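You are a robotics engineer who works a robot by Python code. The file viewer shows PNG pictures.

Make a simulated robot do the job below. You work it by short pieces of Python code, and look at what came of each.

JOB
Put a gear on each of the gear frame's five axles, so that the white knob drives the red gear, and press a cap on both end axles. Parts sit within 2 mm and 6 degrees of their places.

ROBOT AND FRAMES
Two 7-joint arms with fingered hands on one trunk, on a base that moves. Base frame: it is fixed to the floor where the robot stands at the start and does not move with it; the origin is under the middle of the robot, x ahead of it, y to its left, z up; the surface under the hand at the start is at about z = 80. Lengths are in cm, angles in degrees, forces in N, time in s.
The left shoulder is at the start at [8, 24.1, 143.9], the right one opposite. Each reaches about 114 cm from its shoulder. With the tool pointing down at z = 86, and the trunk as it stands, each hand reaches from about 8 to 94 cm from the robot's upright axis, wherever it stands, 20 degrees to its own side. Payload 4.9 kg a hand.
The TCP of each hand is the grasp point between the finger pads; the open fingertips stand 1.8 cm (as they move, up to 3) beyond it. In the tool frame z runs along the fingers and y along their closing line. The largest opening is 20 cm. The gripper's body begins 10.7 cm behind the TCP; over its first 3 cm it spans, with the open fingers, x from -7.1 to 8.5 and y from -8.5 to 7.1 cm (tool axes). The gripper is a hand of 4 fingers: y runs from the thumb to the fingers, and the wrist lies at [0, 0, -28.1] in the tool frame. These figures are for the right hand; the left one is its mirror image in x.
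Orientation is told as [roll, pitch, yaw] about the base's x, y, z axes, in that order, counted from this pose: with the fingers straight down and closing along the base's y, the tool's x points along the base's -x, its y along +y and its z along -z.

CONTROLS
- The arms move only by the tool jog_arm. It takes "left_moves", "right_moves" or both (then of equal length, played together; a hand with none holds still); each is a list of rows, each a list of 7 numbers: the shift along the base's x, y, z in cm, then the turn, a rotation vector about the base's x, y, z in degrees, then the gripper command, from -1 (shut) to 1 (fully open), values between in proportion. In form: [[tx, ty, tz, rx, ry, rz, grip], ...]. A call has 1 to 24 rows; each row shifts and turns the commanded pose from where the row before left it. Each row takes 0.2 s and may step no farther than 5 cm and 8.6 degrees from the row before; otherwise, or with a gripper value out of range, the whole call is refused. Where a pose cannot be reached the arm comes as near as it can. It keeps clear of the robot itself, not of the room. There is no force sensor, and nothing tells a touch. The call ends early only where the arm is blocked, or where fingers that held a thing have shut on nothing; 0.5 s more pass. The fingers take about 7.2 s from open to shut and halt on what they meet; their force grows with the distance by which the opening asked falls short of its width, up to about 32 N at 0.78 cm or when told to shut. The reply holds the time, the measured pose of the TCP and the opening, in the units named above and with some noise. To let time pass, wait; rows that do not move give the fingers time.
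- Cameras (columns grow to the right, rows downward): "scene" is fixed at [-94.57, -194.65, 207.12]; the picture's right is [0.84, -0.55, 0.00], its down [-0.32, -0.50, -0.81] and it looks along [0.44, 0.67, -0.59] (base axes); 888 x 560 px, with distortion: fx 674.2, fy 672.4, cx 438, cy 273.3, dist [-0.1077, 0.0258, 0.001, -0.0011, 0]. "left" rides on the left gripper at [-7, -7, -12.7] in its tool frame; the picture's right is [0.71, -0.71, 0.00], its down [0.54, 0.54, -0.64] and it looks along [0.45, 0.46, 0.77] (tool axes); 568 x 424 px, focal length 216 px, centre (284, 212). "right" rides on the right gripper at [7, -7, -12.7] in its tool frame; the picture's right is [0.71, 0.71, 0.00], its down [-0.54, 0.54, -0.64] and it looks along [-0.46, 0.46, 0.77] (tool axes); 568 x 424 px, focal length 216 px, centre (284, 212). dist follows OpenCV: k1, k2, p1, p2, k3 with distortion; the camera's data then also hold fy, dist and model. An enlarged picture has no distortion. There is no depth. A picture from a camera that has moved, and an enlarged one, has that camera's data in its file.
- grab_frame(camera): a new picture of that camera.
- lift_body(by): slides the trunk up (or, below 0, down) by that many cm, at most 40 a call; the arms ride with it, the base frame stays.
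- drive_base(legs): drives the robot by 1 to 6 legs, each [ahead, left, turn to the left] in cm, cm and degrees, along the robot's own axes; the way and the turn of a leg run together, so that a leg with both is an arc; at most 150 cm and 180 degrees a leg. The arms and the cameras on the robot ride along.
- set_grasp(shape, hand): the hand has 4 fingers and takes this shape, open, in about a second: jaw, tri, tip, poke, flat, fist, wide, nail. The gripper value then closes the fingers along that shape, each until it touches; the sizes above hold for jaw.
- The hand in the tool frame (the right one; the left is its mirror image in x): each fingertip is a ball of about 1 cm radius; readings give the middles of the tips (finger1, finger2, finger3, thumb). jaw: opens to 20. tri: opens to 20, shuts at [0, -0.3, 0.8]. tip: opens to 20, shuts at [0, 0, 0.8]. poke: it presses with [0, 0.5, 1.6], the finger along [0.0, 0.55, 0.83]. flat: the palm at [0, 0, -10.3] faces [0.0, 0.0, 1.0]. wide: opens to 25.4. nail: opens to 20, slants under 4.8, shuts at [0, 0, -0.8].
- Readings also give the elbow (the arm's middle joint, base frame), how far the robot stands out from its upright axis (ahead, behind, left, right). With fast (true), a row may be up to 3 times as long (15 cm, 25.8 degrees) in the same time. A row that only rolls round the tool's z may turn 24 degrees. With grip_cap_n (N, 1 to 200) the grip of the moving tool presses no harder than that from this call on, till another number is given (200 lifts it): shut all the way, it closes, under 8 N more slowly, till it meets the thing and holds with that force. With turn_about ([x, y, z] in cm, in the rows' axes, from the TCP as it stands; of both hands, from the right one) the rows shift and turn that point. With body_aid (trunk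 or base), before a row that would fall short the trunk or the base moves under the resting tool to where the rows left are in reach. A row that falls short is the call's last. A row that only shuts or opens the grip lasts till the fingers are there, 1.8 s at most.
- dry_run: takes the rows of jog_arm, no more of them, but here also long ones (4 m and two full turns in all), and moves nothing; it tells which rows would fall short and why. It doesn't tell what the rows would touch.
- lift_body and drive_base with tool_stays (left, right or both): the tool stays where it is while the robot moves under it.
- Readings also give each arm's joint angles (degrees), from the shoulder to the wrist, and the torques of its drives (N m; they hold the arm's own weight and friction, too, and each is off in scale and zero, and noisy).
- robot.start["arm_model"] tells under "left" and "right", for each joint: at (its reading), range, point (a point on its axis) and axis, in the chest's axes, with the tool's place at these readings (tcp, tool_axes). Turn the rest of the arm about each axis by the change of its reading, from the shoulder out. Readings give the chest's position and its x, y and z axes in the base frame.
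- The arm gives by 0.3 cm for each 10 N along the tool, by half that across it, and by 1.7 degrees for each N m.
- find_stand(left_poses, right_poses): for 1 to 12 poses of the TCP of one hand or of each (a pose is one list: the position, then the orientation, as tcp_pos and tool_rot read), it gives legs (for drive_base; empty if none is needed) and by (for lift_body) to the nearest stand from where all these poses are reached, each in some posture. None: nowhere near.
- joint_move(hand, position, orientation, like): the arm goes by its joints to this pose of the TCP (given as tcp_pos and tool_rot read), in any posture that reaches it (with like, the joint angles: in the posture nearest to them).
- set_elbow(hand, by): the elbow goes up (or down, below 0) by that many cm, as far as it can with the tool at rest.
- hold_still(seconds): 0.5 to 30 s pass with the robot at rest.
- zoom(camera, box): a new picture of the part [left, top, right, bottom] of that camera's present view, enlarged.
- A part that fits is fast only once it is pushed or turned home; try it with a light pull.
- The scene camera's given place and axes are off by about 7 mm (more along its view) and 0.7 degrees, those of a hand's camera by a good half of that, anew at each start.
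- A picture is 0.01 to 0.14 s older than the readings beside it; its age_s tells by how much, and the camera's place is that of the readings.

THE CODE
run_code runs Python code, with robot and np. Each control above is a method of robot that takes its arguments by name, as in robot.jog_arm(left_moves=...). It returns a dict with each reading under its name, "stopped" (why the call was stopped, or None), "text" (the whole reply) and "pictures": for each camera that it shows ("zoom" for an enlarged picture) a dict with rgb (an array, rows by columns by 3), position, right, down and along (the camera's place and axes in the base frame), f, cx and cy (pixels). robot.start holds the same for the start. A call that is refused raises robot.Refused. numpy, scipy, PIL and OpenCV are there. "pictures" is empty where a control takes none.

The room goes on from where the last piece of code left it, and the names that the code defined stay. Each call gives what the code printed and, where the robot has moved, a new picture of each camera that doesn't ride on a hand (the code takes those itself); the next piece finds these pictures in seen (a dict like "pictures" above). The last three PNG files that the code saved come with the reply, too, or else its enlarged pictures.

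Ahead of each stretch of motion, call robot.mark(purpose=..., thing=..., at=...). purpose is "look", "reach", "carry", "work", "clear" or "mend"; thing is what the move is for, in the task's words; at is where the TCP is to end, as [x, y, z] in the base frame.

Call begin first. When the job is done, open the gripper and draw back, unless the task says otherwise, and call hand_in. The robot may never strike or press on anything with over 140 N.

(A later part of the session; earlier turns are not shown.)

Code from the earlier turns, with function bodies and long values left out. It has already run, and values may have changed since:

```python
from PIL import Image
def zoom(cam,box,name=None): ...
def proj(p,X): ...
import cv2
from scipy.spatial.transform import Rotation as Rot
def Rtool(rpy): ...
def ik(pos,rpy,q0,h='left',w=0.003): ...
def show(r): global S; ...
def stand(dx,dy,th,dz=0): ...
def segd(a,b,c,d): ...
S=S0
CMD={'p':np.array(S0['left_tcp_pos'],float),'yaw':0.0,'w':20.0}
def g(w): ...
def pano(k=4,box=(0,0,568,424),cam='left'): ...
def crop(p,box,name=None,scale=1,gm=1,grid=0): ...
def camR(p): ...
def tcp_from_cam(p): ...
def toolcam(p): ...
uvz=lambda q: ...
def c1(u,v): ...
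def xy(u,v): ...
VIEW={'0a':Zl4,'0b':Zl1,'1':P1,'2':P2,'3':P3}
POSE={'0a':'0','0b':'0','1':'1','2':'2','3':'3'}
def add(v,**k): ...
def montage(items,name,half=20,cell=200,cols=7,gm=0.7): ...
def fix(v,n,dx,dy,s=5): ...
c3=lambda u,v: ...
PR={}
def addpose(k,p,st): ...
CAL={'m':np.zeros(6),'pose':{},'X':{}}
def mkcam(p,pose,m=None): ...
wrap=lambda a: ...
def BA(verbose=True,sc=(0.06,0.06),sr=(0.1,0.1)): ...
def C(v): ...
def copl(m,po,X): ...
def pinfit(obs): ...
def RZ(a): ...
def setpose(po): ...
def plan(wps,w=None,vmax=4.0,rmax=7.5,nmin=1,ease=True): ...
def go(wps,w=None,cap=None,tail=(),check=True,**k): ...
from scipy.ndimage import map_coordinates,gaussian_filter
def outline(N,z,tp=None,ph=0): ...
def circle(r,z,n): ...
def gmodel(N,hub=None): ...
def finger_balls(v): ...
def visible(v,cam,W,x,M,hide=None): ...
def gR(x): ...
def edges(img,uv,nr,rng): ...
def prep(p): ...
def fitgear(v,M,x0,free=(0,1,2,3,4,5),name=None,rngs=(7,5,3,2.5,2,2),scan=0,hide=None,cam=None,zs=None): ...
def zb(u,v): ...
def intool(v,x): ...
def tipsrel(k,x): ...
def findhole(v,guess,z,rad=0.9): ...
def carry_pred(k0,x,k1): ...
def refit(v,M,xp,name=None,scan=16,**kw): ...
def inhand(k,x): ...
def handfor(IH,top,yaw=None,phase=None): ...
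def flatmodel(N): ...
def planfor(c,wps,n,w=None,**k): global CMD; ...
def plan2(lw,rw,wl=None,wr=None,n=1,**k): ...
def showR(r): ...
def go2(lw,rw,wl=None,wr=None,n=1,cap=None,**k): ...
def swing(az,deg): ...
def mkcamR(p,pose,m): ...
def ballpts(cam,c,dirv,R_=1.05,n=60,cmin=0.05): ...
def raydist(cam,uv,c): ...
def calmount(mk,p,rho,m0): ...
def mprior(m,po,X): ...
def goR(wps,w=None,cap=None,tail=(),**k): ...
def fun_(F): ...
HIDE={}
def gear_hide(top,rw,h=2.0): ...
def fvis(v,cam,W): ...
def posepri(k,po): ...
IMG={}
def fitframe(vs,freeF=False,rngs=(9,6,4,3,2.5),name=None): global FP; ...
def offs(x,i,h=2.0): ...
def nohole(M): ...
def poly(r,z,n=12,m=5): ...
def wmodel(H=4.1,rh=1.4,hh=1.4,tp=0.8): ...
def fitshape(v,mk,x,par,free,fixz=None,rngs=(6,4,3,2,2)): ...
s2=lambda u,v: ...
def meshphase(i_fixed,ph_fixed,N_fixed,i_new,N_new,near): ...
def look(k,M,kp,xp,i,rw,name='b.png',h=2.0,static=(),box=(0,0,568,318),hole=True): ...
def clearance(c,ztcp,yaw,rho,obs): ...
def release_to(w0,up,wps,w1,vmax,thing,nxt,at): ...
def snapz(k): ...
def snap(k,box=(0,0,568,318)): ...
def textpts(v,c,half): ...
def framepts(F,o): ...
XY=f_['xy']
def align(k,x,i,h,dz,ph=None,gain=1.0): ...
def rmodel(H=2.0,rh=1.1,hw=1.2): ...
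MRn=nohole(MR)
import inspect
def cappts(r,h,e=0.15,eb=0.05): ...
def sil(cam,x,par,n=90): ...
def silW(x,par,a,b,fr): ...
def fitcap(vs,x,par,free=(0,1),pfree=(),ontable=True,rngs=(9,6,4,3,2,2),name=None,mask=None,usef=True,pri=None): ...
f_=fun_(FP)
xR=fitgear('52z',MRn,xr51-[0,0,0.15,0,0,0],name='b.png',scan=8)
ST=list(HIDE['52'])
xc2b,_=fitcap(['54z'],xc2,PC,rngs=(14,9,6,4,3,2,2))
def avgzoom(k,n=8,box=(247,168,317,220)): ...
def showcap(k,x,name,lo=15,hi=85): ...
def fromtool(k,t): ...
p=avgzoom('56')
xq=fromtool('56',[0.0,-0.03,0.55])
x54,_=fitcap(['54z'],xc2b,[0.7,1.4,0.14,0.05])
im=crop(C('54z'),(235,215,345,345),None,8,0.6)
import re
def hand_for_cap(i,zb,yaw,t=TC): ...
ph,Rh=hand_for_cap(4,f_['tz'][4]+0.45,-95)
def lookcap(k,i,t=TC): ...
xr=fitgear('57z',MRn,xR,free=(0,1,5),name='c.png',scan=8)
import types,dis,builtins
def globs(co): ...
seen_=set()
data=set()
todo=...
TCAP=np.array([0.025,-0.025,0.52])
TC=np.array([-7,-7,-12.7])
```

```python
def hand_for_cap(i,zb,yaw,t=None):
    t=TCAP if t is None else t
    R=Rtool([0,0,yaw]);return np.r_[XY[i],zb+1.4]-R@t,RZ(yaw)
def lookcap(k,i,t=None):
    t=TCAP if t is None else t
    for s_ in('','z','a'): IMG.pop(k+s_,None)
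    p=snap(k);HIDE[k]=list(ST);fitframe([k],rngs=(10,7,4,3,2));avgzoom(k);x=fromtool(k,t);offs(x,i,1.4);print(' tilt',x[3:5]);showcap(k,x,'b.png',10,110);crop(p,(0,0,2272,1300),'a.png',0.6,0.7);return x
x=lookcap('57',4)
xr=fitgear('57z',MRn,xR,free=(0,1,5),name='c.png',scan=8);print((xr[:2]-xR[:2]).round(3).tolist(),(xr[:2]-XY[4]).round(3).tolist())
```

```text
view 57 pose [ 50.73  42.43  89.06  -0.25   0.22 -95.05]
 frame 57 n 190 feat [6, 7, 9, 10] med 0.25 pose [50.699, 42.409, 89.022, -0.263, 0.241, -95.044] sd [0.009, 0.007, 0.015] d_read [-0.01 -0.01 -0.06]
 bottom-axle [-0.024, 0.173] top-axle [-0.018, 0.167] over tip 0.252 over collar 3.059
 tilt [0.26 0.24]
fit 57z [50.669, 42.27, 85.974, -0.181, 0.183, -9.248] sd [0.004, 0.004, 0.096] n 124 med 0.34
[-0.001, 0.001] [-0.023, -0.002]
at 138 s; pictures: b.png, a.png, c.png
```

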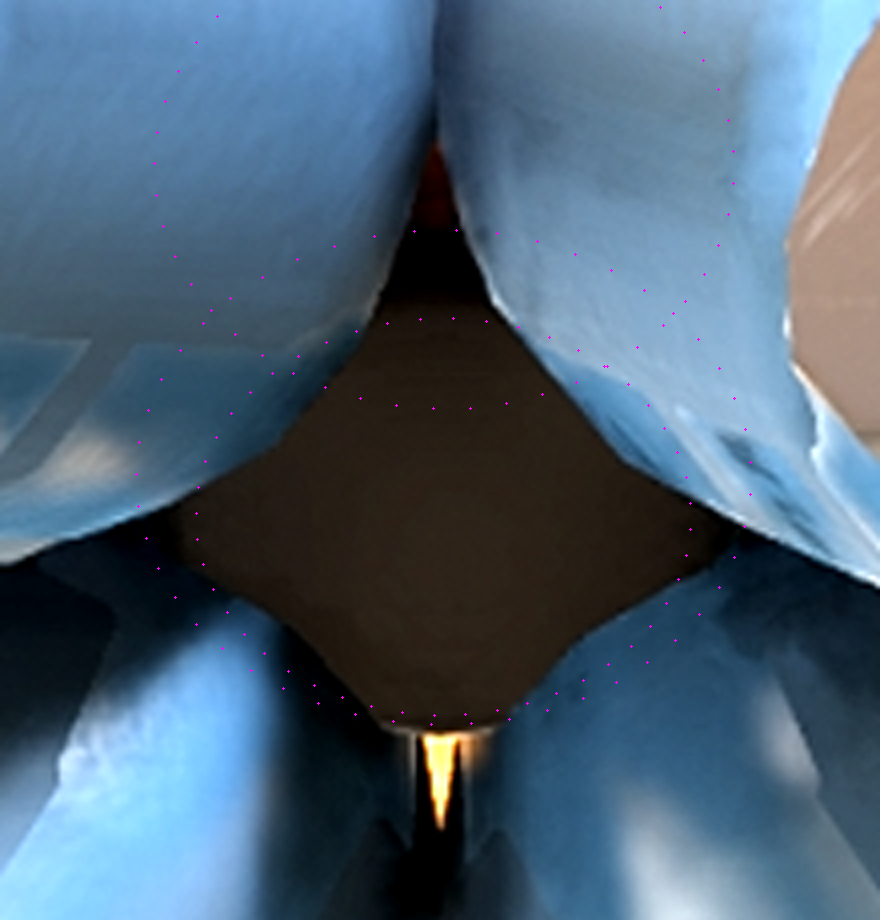

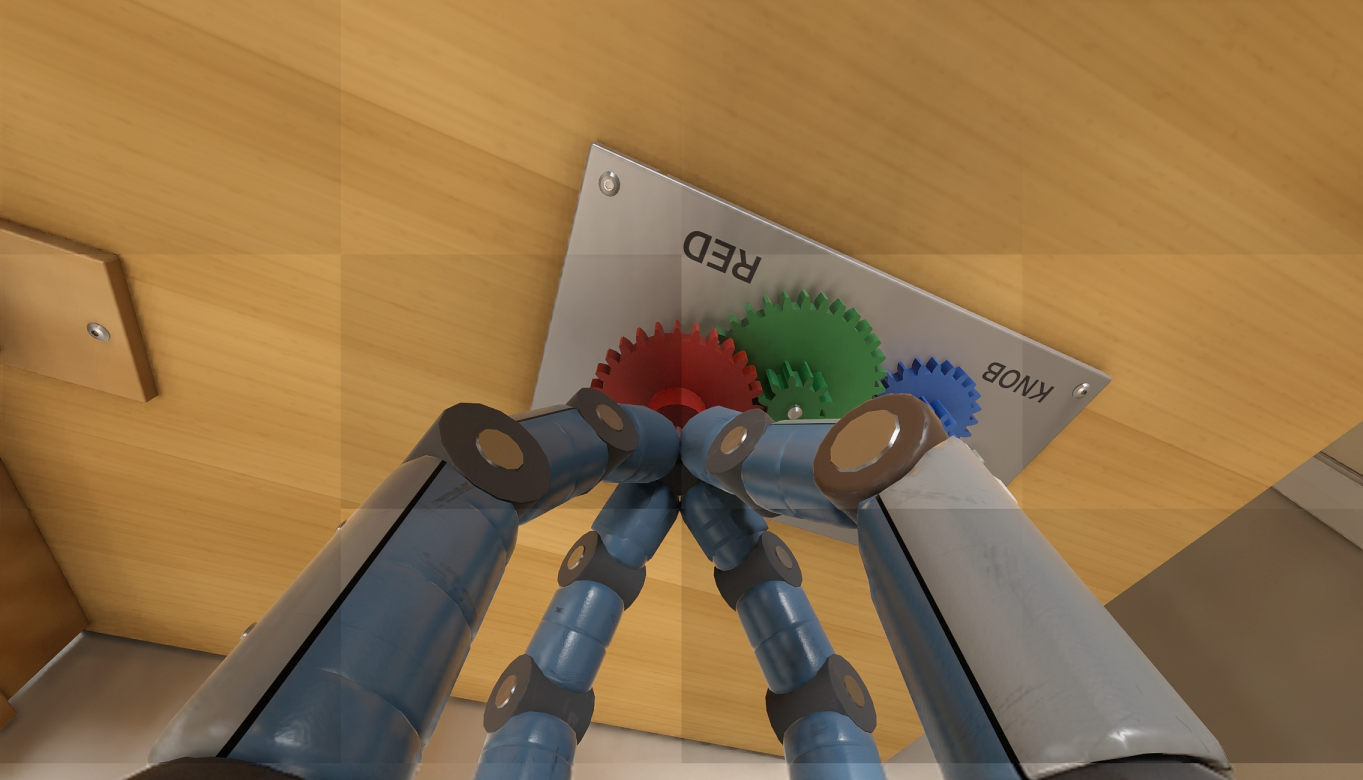

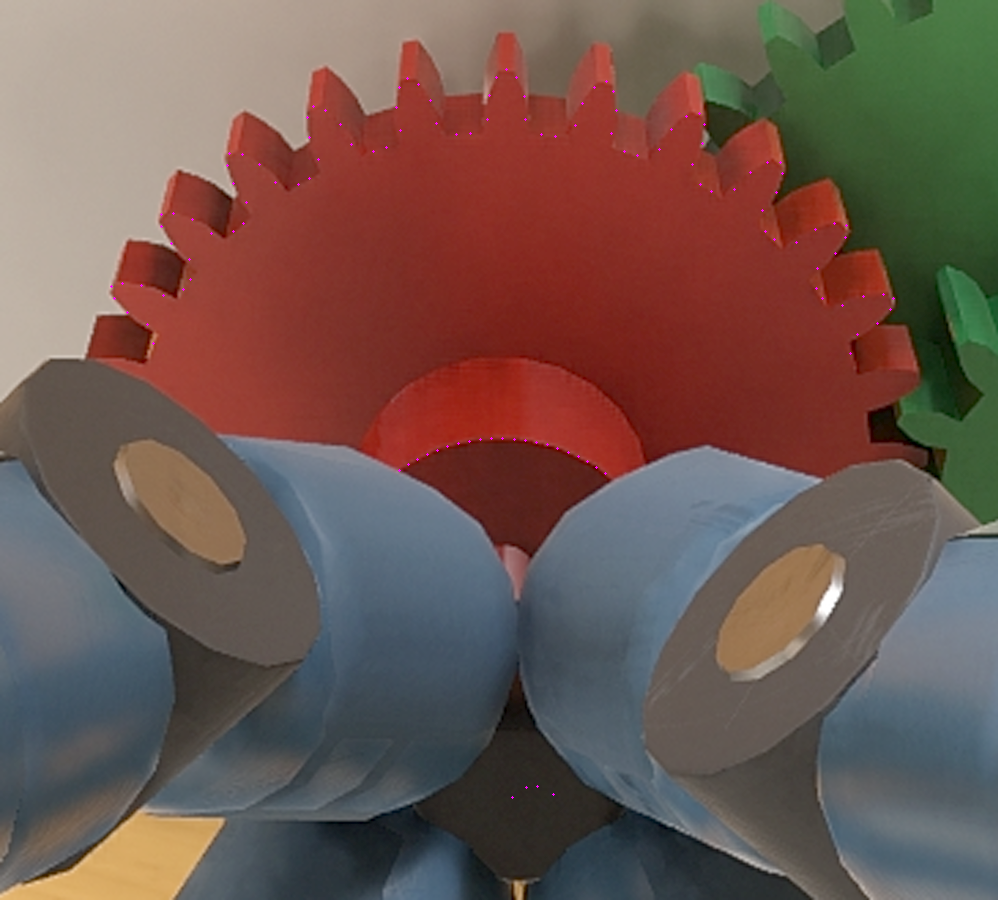

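```python
pp,RR=align('57',x,4,1.4,-0.13,gain=0.0)
go([(pp,RR)],0)
x=lookcap('58',4)
```

```text
t 138.3 stopped None | L [50.79, 42.24, 88.87] [-0.2, 0.3, -95.0] w 1.04 
 tips [[-1.4, 0.0, 0.8], [0.01, 1.36, 0.84], [1.48, 0.03, 0.75], [0.07, -1.43, 0.85]] 
 q [-14.6, -54.7, 74.7, 116.5, 51.8, -93.9, -7.0] tau [-0.39, -21.71, 8.02, 5.32, -0.01, 0.01, 0.29]
 rows 1 cmd [50.72 42.24 88.89] [ -0.26   0.24 -95.04] err [ 0.07  0.   -0.02]
view 58 pose [ 50.72  42.25  88.94  -0.2    0.35 -94.98]
 frame 58 n 190 feat [6, 7, 9, 10] med 0.26 pose [50.743, 42.303, 88.853, -0.206, 0.369, -94.991] sd [0.008, 0.007, 0.015] d_read [ 0.01  0.06 -0.08]
 bottom-axle [0.022, 0.072] top-axle [0.027, 0.062] over tip 0.084 over collar 2.89
 tilt [0.39 0.17]
at 138 s; pictures: scene, b.png, a.png
```

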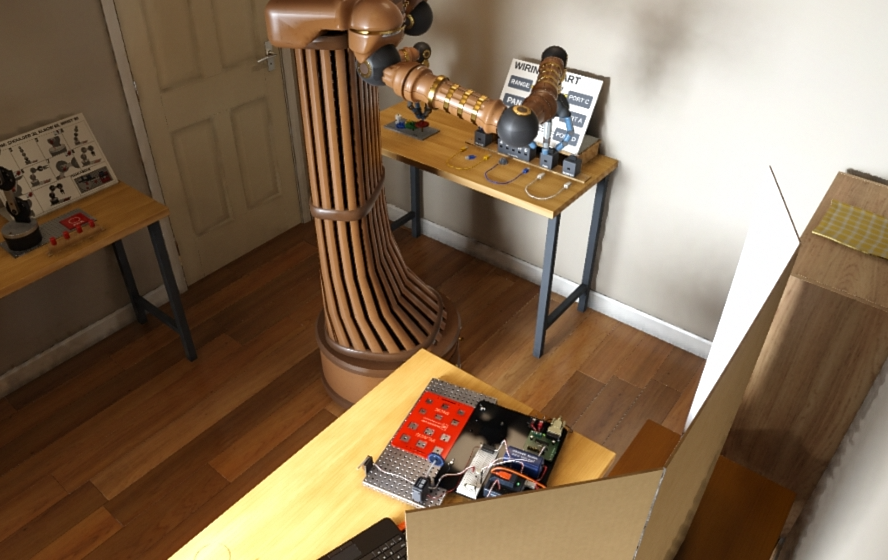

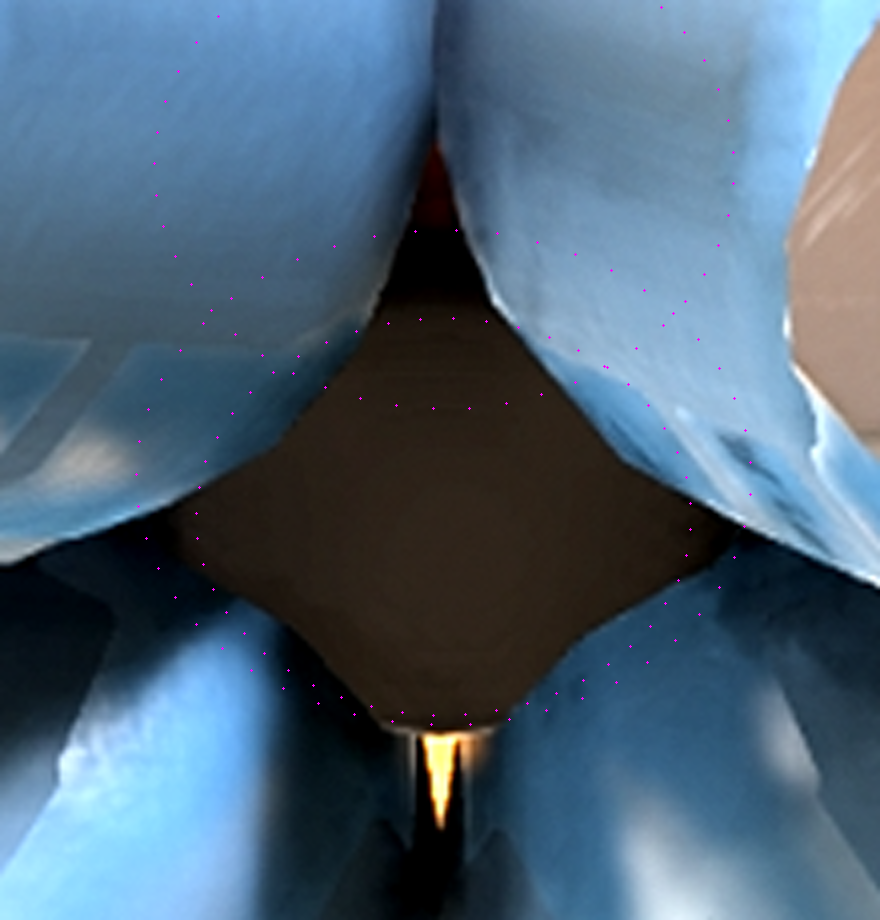

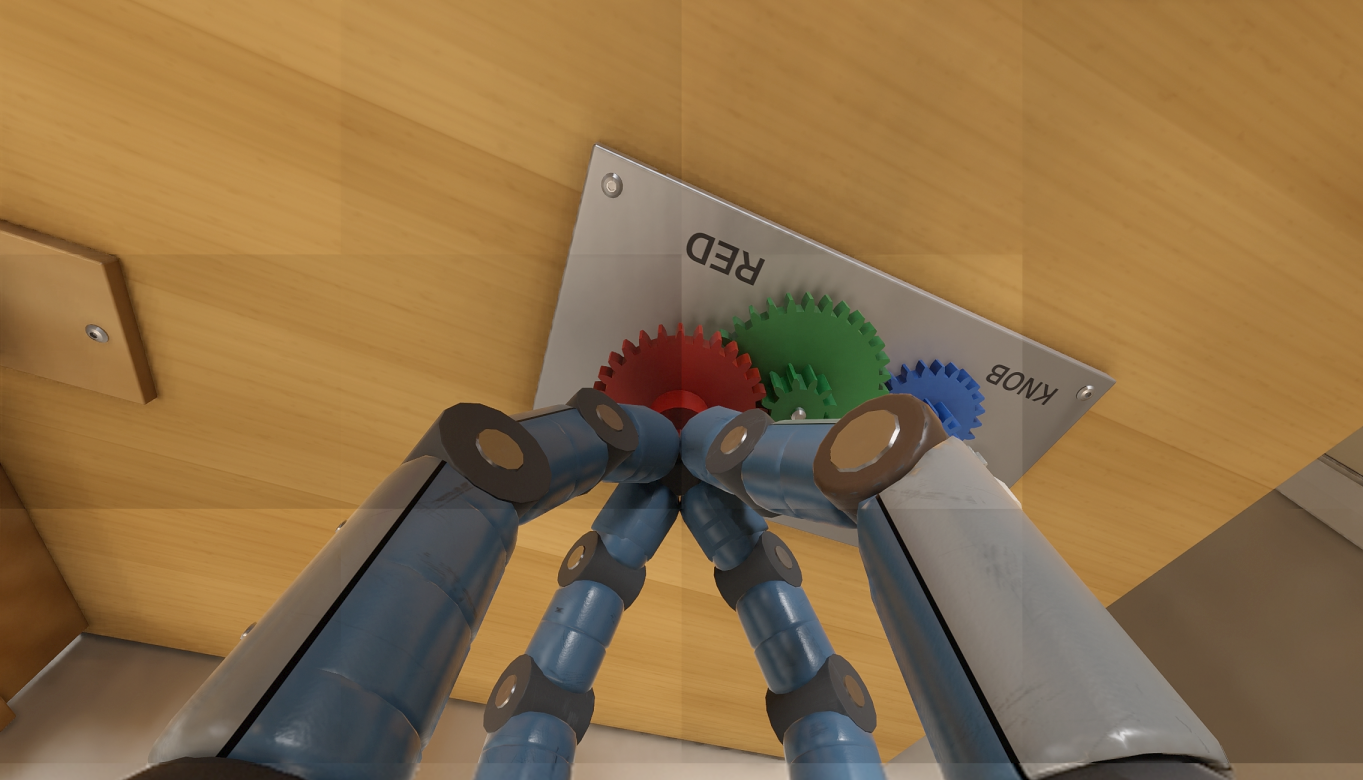

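```python
pp,RR=align('58',x,4,1.4,-0.04,gain=0.0)
setpose(CAL['pose']['58']);d_=pp-CMD['p']+[-0.01,0,0]
r=robot.jog_arm(left_moves=[[*map(float,d_),0,0,0,-1],[0,0,-0.17,0,0,0,-1],[0,0,-0.2,0,0,0,-1]]);show(r)
x=lookcap('59',4)
```

```text
t 139.2 stopped None | L [50.79, 42.23, 88.62] [-0.2, 0.2, -95.0] w 1.05 
 tips [[-1.4, 0.0, 0.8], [0.01, 1.36, 0.84], [1.48, 0.03, 0.75], [0.07, -1.43, 0.85]] 
 q [-14.5, -54.5, 74.3, 116.4, 51.4, -93.6, -7.0] tau [0.01, -21.83, 7.73, 5.41, -0.09, 0.05, 0.33]
view 59 pose [ 50.7   42.23  88.52  -0.2    0.32 -95.03]
 frame 59 n 191 feat [4, 6, 7, 9, 10] med 0.25 pose [50.72, 42.209, 88.502, -0.202, 0.373, -94.998] sd [0.008, 0.007, 0.017] d_read [ 0.01 -0.02 -0.04]
 bottom-axle [-0.0, -0.022] top-axle [0.004, -0.032] over tip -0.268 over collar 2.539
 tilt [0.39 0.17]
at 139 s; pictures: scene, b.png, a.png
```

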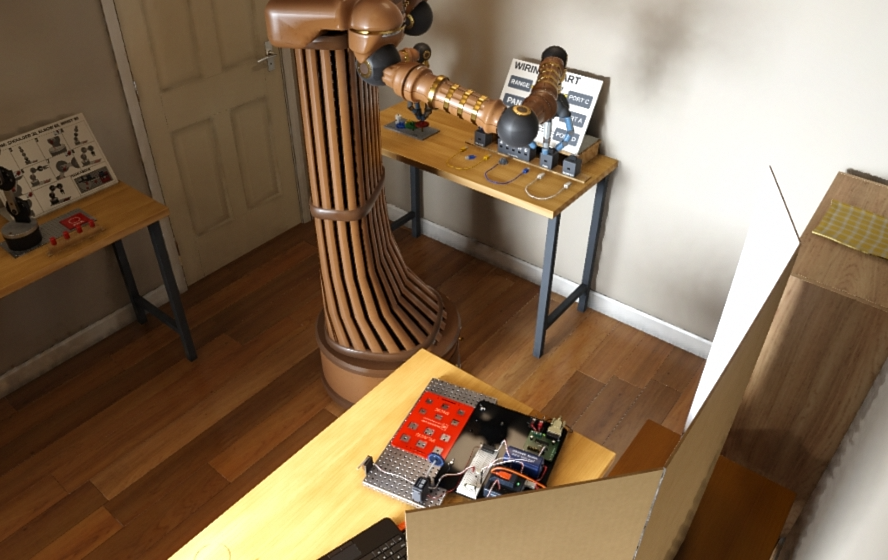

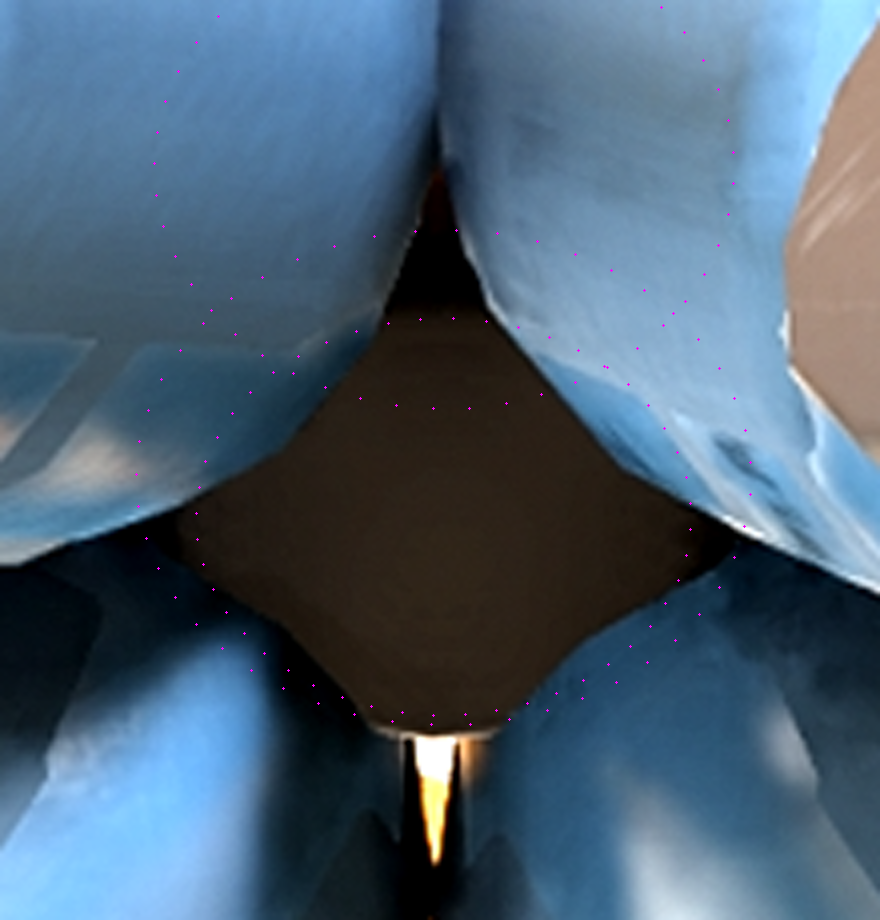

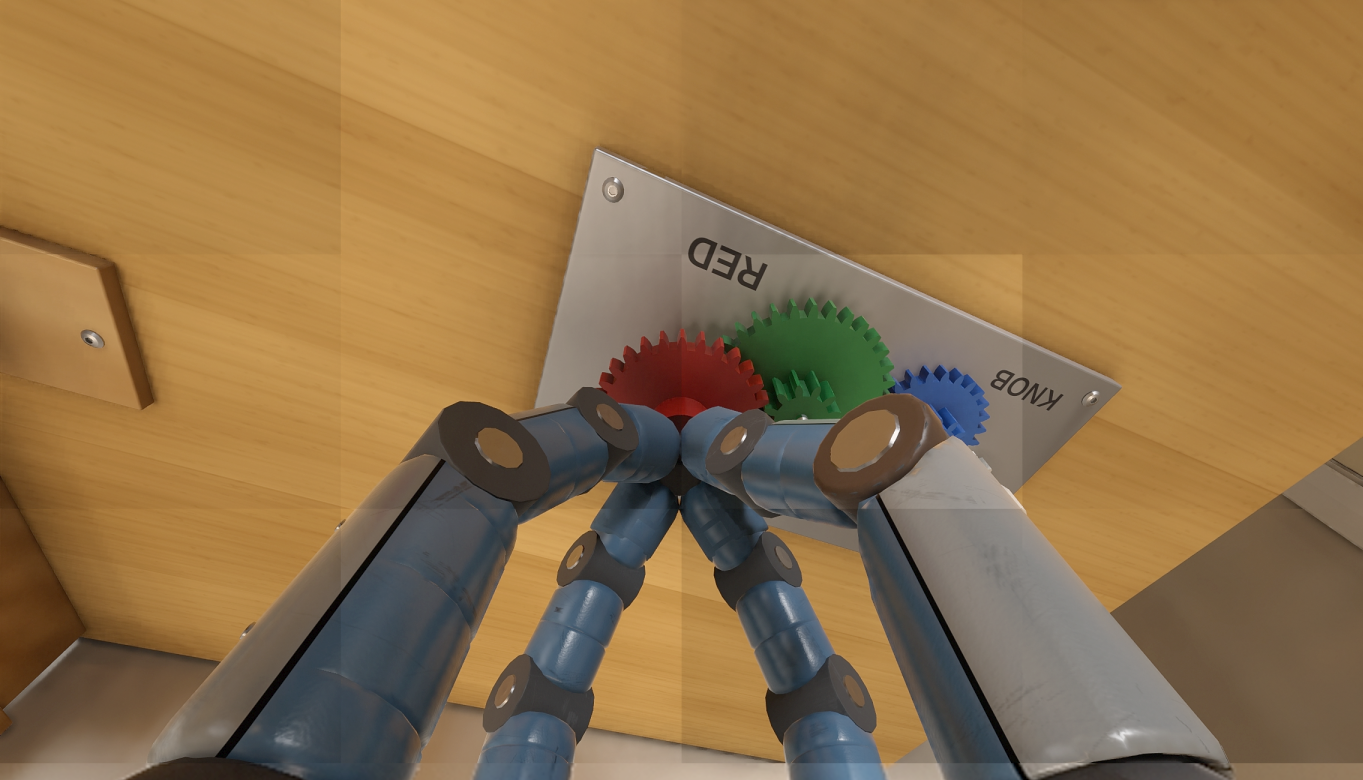

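```python
AM=robot.start['arm_model']['left']
print(type(AM),AM.keys() if isinstance(AM,dict) else len(AM));print(AM)
S59=dict(S)
robot.mark(purpose='work',thing='cap',at=[50.72,42.22,87.8])
r=robot.jog_arm(left_moves=[[0,0.01,-0.15,0,0,0,-1],[0,0,-0.2,0,0,0,-1],[0,0,-0.15,0,0,0,-1]]);show(r)
x=lookcap('60',4)
```

```text
<class 'dict'> dict_keys(['at', 'range', 'point', 'axis', 'slides', 'tcp', 'tool_axes'])
{'at': [-102.33, -66.46, 102.64, 136.3, 81.49, -115.24, 144.05], 'range': [[-107.0, 107.0], [-66.0, 124.0], [-147.0, 147.0], [2.0, 147.0], [-164.0, 164.0], [-115.0, 115.0], [-172.0, 172.0]], 'point': [[7.37, 23.85, 11.11], [7.41, 23.86, 0.08], [10.06, 35.89, -5.25], [20.26, 63.43, -16.83], [30.71, 55.94, -11.7], [45.54, 35.36, 0.32], [45.59, 35.38, -6.68]], 'axis': [[-0.0041, -0.0016, 1.0], [-0.9769, 0.2136, -0.0036], [-0.1974, -0.8962, 0.3972], [0.1342, -0.4261, -0.8947], [-0.5282, 0.7332, -0.4284], [-0.8094, -0.5872, -0.007], [-0.007, -0.0023, 1.0]], 'slides': [False, False, False, False, False, False, False], 'tcp': [45.74, 35.43, -27.75], 'tool_axes': [[-1.0, -0.0002, -0.007], [-0.0002, 1.0, 0.0023], [0.007, 0.0023, -1.0]]}
t 140.3 stopped None | L [50.7, 42.16, 88.12] [-0.1, 0.3, -95.0] w 1.06 
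 tips [[-1.4, 0.0, 0.8], [0.01, 1.36, 0.84], [1.38, 0.03, 0.76], [0.07, -1.43, 0.85]] 
 q [-14.3, -54.3, 73.8, 115.9, 51.0, -93.0, -7.3] tau [-0.28, -21.7, 7.27, 5.06, 0.08, -0.35, 0.39]
view 60 pose [ 50.68  42.12  88.07  -0.12   0.35 -95.  ]
 frame 60 n 200 feat [4, 6, 7, 9, 10] med 0.29 pose [50.664, 42.257, 87.987, -0.119, 0.359, -95.008] sd [0.007, 0.006, 0.015] d_read [-0.02  0.13 -0.09]
 bottom-axle [-0.054, 0.025] top-axle [-0.052, 0.016] over tip -0.783 over collar 2.023
 tilt [0.37 0.09]
at 140 s; pictures: scene, b.png, a.png
```

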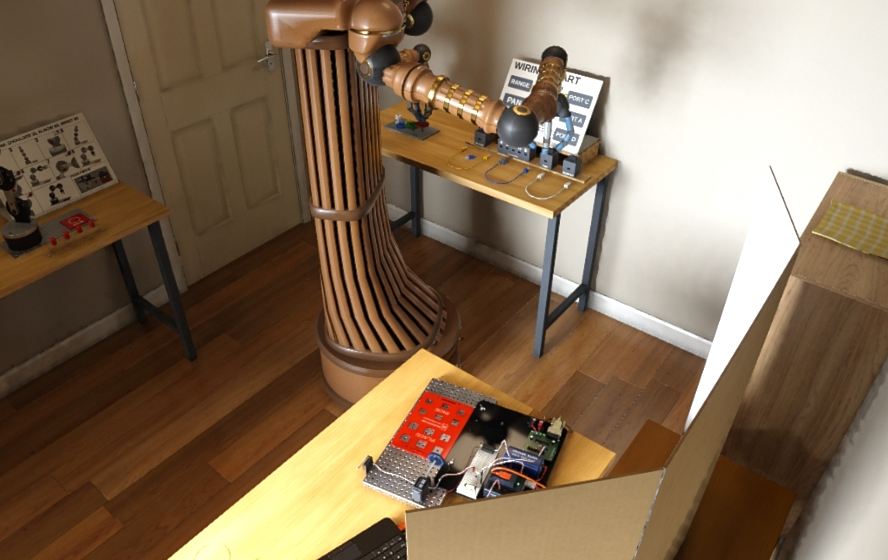

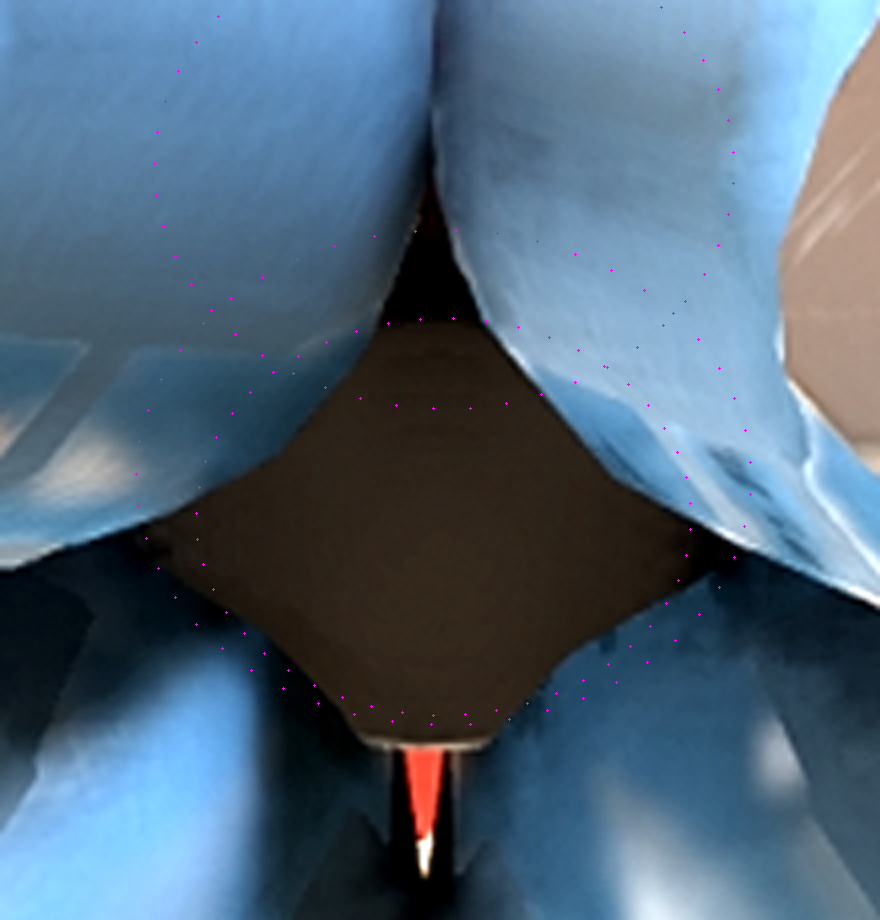

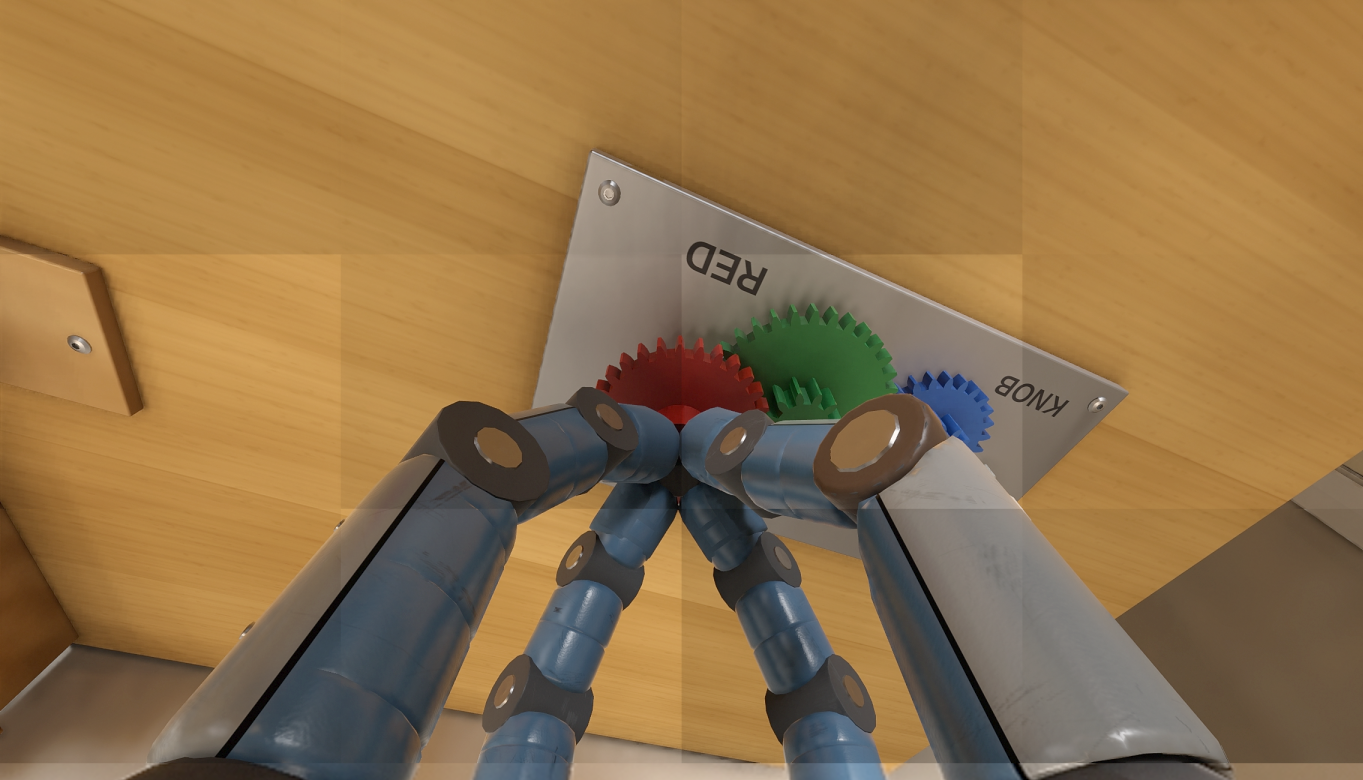

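```python
def jac(s):
    q=np.radians(np.array(s['left_joint angles'])-AM['at']);R=Rot.identity();t=np.zeros(3);ax=[];pt=[]
    for i in range(7):
        a=R.apply(AM['axis'][i]);p_=R.apply(AM['point'][i])+t;ax.append(a);pt.append(p_)
        Ri=Rot.from_rotvec(a*q[i]);t=Ri.apply(t-p_)+p_;R=Ri*R
    tcp=R.apply(AM['tcp'])+t;A_=np.array(s['chest axes'])
    return np.array([np.cross(a,tcp-p_)@A_ for a,p_ in zip(ax,pt)])/100
def force(s,s0):
    dt=np.array(s['left_joint torques'])-s0['left_joint torques'];w=1/np.array([.5,.5,.3,.3,.15,.15,.1])
    return -np.linalg.lstsq(jac(s)*w[:,None],dt*w,rcond=None)[0]
print(jac(S).round(2),force(S,S59))
r=robot.jog_arm(left_moves=[[0.03,-0.01,-0.1,0,0,0,-1],[0.01,0,-0.15,0,0,0,-1],[0,0,-0.15,0,0,0,-1],[0,0,-0.1,0,0,0,-1]],grip_cap_n=15);show(r);print('F',force(S,S59))
x=lookcap('61',4)
```

```text
[[-0.37  0.25 -0.  ]
 [ 0.3  -0.47 -0.18]
 [ 0.16  0.39  0.34]
 [ 0.22 -0.3   0.26]
 [ 0.01 -0.28 -0.  ]
 [ 0.28  0.01  0.  ]
 [ 0.    0.    0.  ]] [1.15 0.59 0.52]
t 141.4 stopped None | L [50.78, 42.18, 87.88] [-0.1, 0.3, -95.0] w 1.14 
 tips [[-1.34, -0.01, 0.74], [-0.03, 1.38, 0.63], [1.43, -0.04, 0.7], [-0.04, -1.23, 0.73]] 
 q [-14.3, -54.1, 73.6, 115.7, 50.8, -92.8, -7.4] tau [0.01, -20.89, 5.71, 3.86, 0.21, -0.36, 0.36]
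F [1.31 0.81 4.96]
view 61 pose [ 50.79  42.2   87.79  -0.01   0.36 -95.04]
 frame 61 n 194 feat [4, 6, 7, 9, 10] med 0.27 pose [50.68, 42.238, 87.771, -0.046, 0.394, -95.007] sd [0.015, 0.006, 0.02] d_read [-0.11  0.04 -0.04]
 bottom-axle [-0.035, 0.007] top-axle [-0.035, -0.003] over tip -0.999 over collar 1.807
 tilt [0.4  0.01]
at 141 s; pictures: scene, b.png, a.png
```

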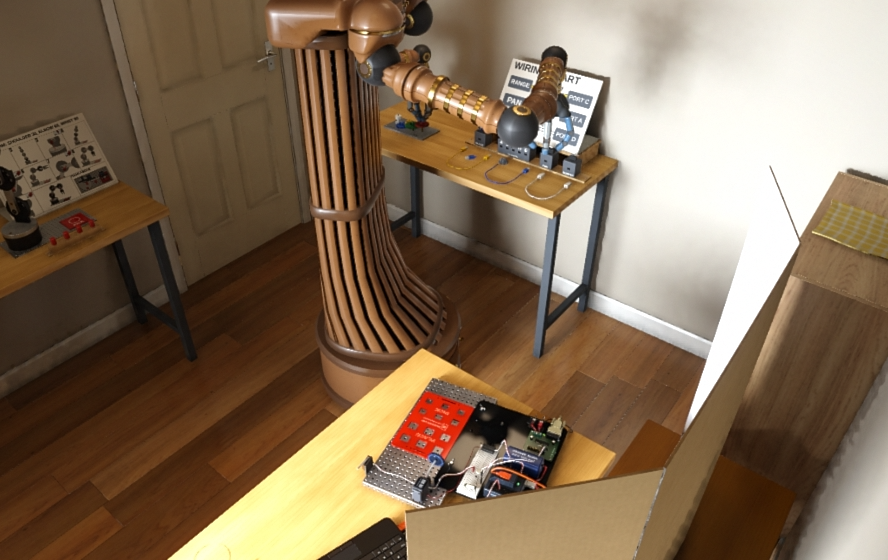

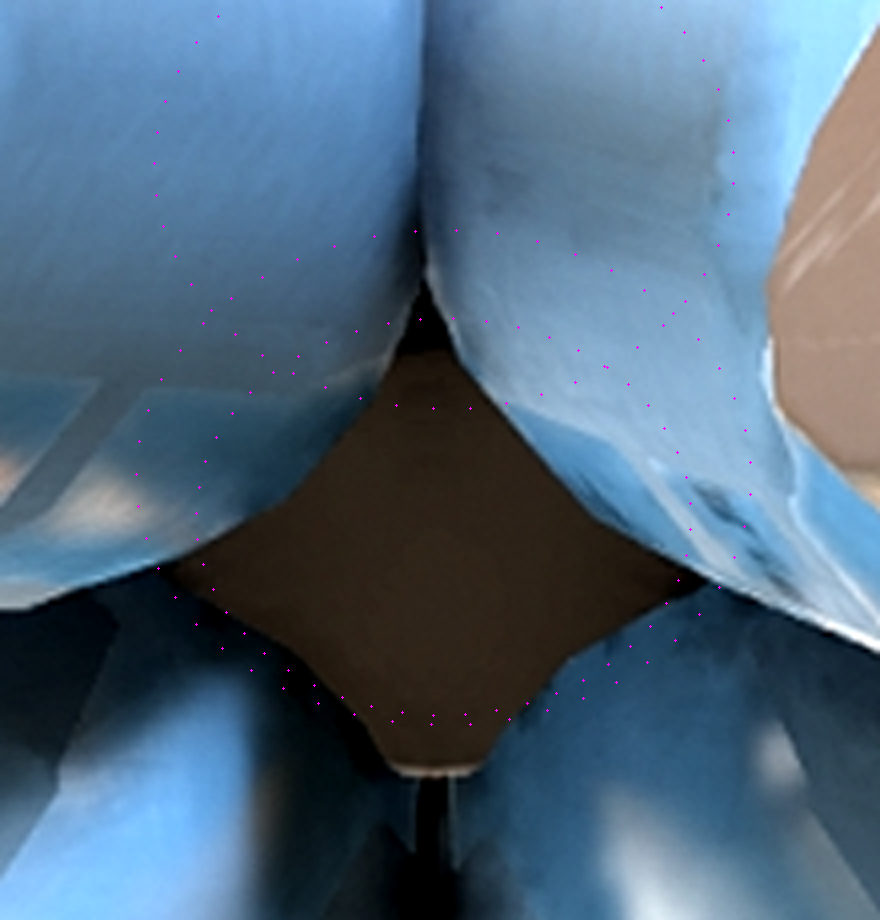

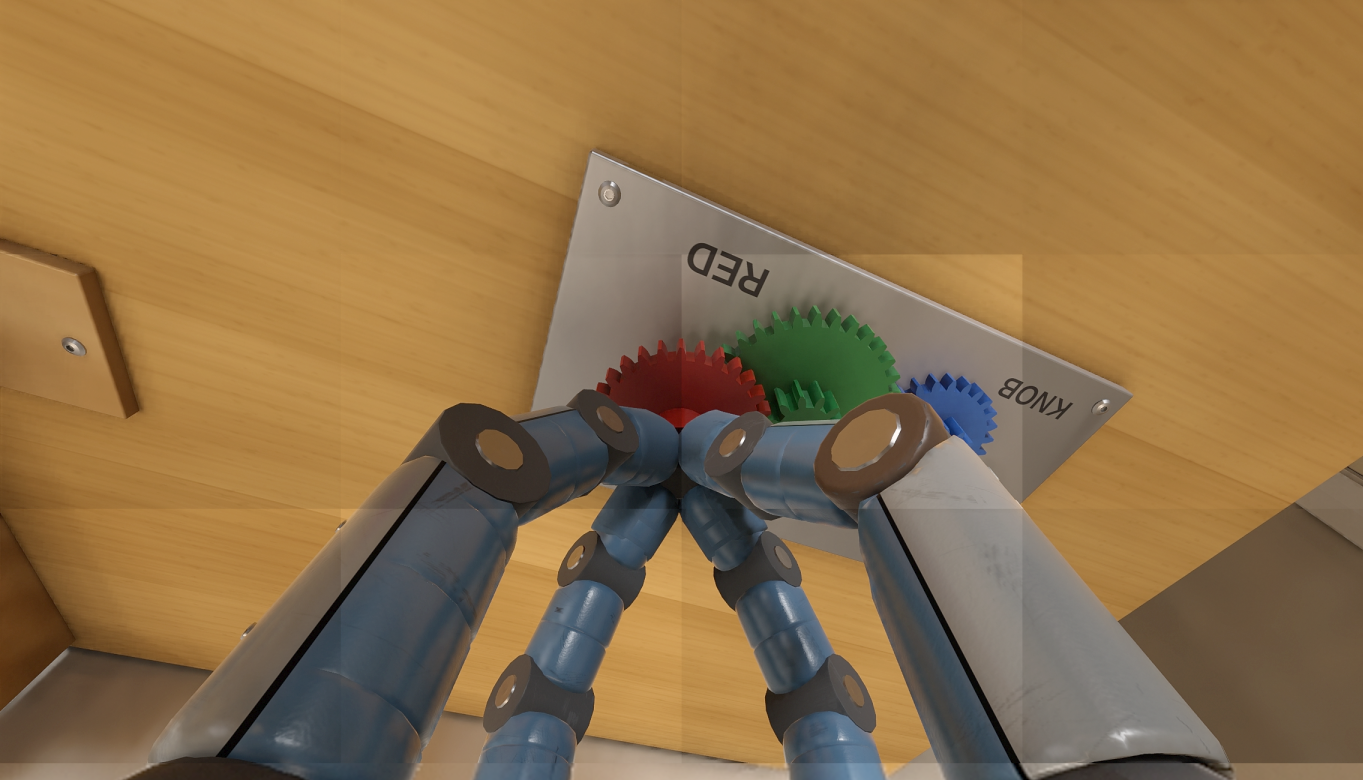

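```python
def rimz(k,i):
    # height of the cap's bottom relative to the axle tip, from its far rim, taking it as centred on the axle
    v=k+'a';cam=C(v);im=VIEW[v]['rgbf'].mean(2);e_=np.r_[XY[i],0]-cam['position'];e_[2]=0;e_/=np.linalg.norm(e_);n_=np.array([-e_[1],e_[0],0])
    zz=np.arange(-1.2,0.9,0.01);sc_=[]
    for z in zz:
        P_=np.array([np.r_[XY[i],f_['tz'][i]+z+1.4]+0.605*(np.cos(a)*e_+np.sin(a)*n_) for a in(-0.17,-0.14,-0.11,0.11,0.14,0.17)]);q=proj(cam,P_)
        s_=lambda dy:map_coordinates(im,[q[:,1]-.5+dy,q[:,0]-.5],order=1).mean()
        sc_.append(s_(0)-s_(-3)*0.7-s_(3)*0.3)
    j=np.argmax(sc_);print(' rim: cap bottom over tip',k,round(zz[j],2),'score',round(sc_[j],1));return zz[j]
for k in('59','60','61'): rimz(k,4)
r=robot.jog_arm(left_moves=[[0.01,0,-0.15,0,0,0,-1],[0,0,-0.2,0,0,0,-1],[0,0,-0.15,0,0,0,-1]],grip_cap_n=15);show(r);print('F',force(S,S59))
x=lookcap('62',4);rimz('62',4)
```

```text
rim: cap bottom over tip 59 -0.24 score 38.8
 rim: cap bottom over tip 60 0.69 score 48.3
 rim: cap bottom over tip 61 0.47 score 47.7
t 142.1 stopped None | L [50.78, 42.29, 87.8] [-0.1, 0.5, -95.0] w 1.15 
 tips [[-1.34, -0.01, 0.74], [-0.03, 1.38, 0.63], [1.43, -0.04, 0.7], [-0.04, -1.23, 0.73]] 
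 q [-14.3, -54.1, 73.5, 115.5, 50.6, -92.6, -7.5] tau [0.34, -18.66, 2.88, 2.69, -0.04, -0.25, 0.33]
F [ 0.74  1.01 12.39]
view 62 pose [ 50.75  42.29  87.72  -0.02   0.49 -94.97]
 frame 62 n 195 feat [4, 6, 7, 9, 10] med 0.25 pose [50.703, 42.23, 87.676, -0.023, 0.503, -95.006] sd [0.013, 0.006, 0.018] d_read [-0.06 -0.06 -0.06]
 bottom-axle [-0.011, 0.002] top-axle [-0.012, -0.01] over tip -1.094 over collar 1.713
 tilt [ 0.5  -0.02]
 rim: cap bottom over tip 62 0.39 score 47.7
at 142 s; pictures: scene, b.png, a.png
```

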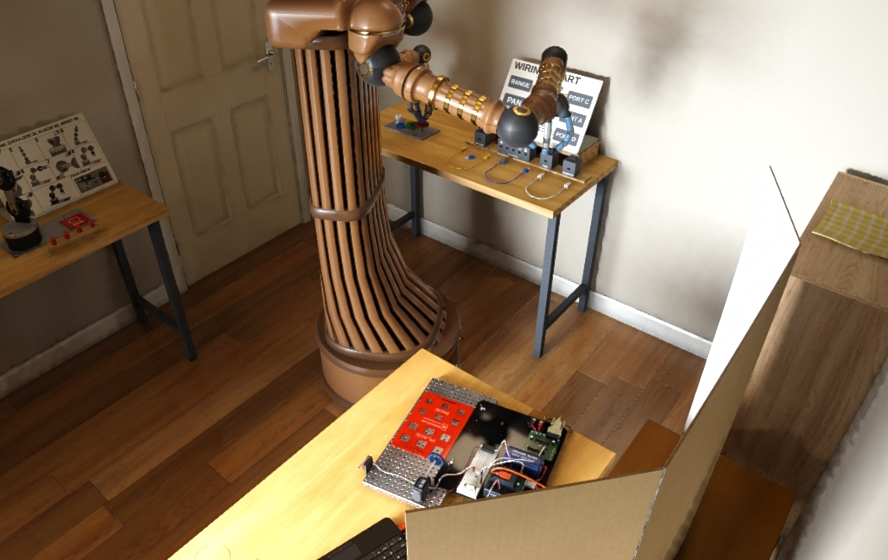

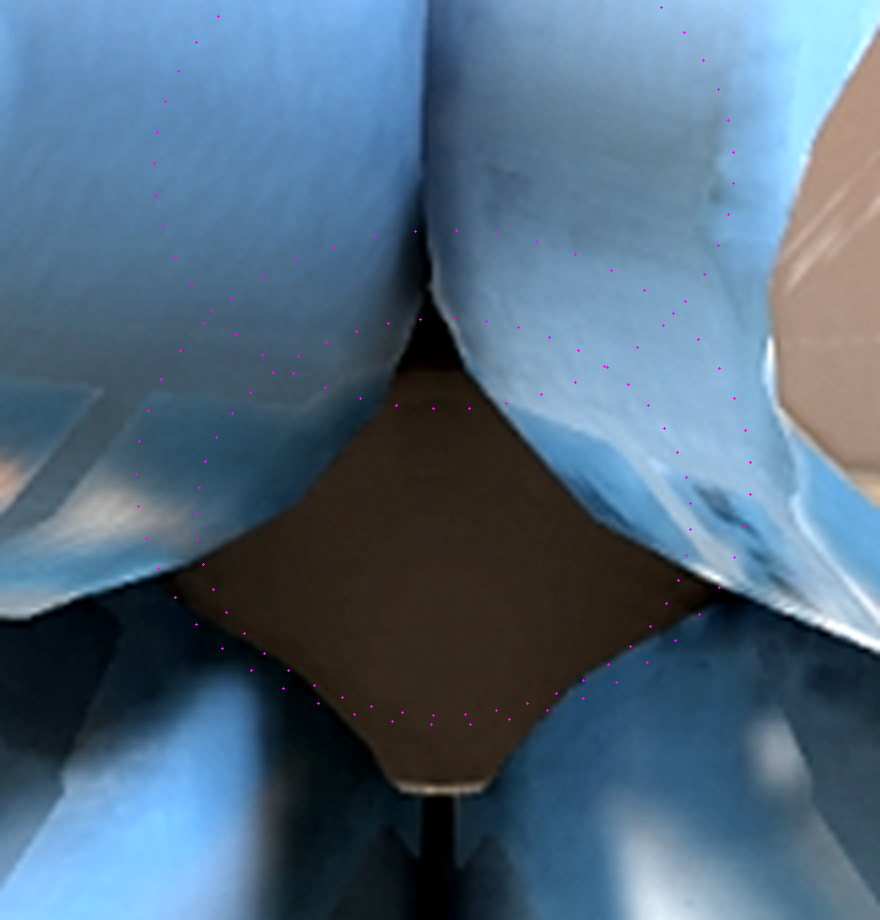

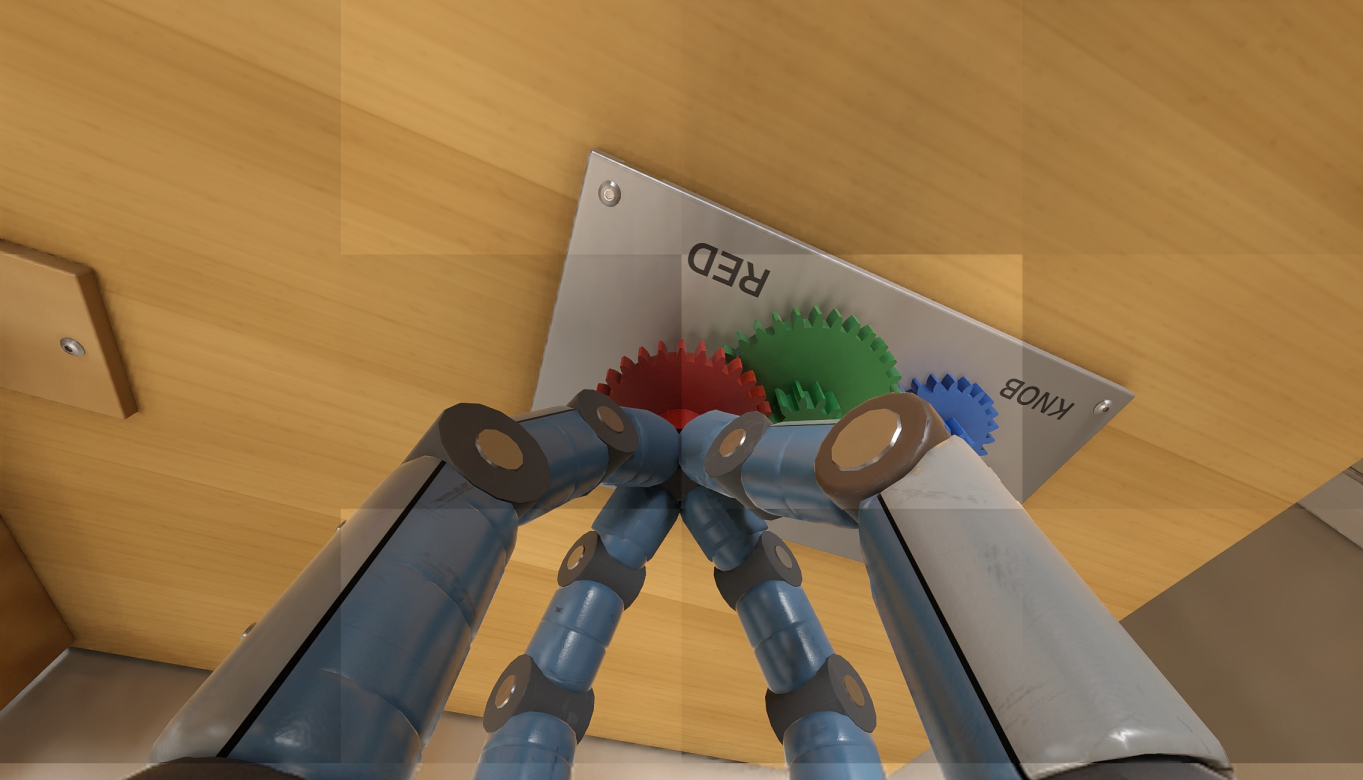

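```python
def rimz(k,i,zr=(-1.2,0.15)):
    v=k+'a';cam=C(v);im=VIEW[v]['rgbf'].mean(2);e_=np.r_[XY[i],0]-cam['position'];e_[2]=0;e_/=np.linalg.norm(e_);n_=np.array([-e_[1],e_[0],0])
    zz=np.arange(*zr,0.01);sc_=[]
    for z in zz:
        P_=np.array([np.r_[XY[i],f_['tz'][i]+z+1.4]+0.605*(np.cos(a)*e_+np.sin(a)*n_) for a in(-0.17,-0.14,-0.11,0.11,0.14,0.17)]);q=proj(cam,P_)
        s_=lambda dy:map_coordinates(im,[q[:,1]-.5+dy,q[:,0]-.5],order=1).mean()
        sc_.append(s_(0)-s_(-3)*0.7-s_(3)*0.3)
    j=np.argmax(sc_);print(' rim: cap bottom over tip',k,round(zz[j],2),'score',round(sc_[j],1));return zz[j]
for k in('59','60','61','62'): rimz(k,4)
r=robot.jog_arm(left_moves=[[0,0,0.35,0,0,0,-1],[0,0,0.45,0,0,0,-1],[0,0,0.22,0,0,0,-1],[0,0,0.13,0,0,0,-1]],grip_cap_n=7);show(r);print('F',force(S,S59))
x=lookcap('63',4);rimz('63',4)
```

```text
rim: cap bottom over tip 59 -0.24 score 38.8
 rim: cap bottom over tip 60 -0.75 score 30.7
 rim: cap bottom over tip 61 -0.88 score 16.2
 rim: cap bottom over tip 62 -0.89 score 17.6
t 143.4 stopped None | L [50.84, 42.24, 88.0] [-0.2, 0.2, -95.0] w 1.09 
 tips [[-1.43, -0.01, 0.83], [0.0, 1.47, 0.8], [1.49, 0.02, 0.83], [-0.04, -1.47, 0.64]] 
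 q [-14.3, -54.2, 73.8, 116.0, 51.0, -93.1, -7.2] tau [-0.35, -22.23, 9.49, 6.97, 0.1, -0.22, 0.36]
F [ 0.6   0.78 -5.96]
view 63 pose [ 50.73  42.14  87.98  -0.2    0.24 -94.98]
 frame 63 n 201 feat [4, 6, 7, 9, 10] med 0.29 pose [50.705, 42.238, 87.93, -0.185, 0.192, -95.005] sd [0.007, 0.007, 0.016] d_read [-0.04  0.08 -0.05]
 bottom-axle [-0.015, -0.0] top-axle [-0.011, -0.005] over tip -0.84 over collar 1.966
 tilt [0.21 0.17]
 rim: cap bottom over tip 63 -0.85 score 25.7
at 143 s; pictures: scene, b.png, a.png
```

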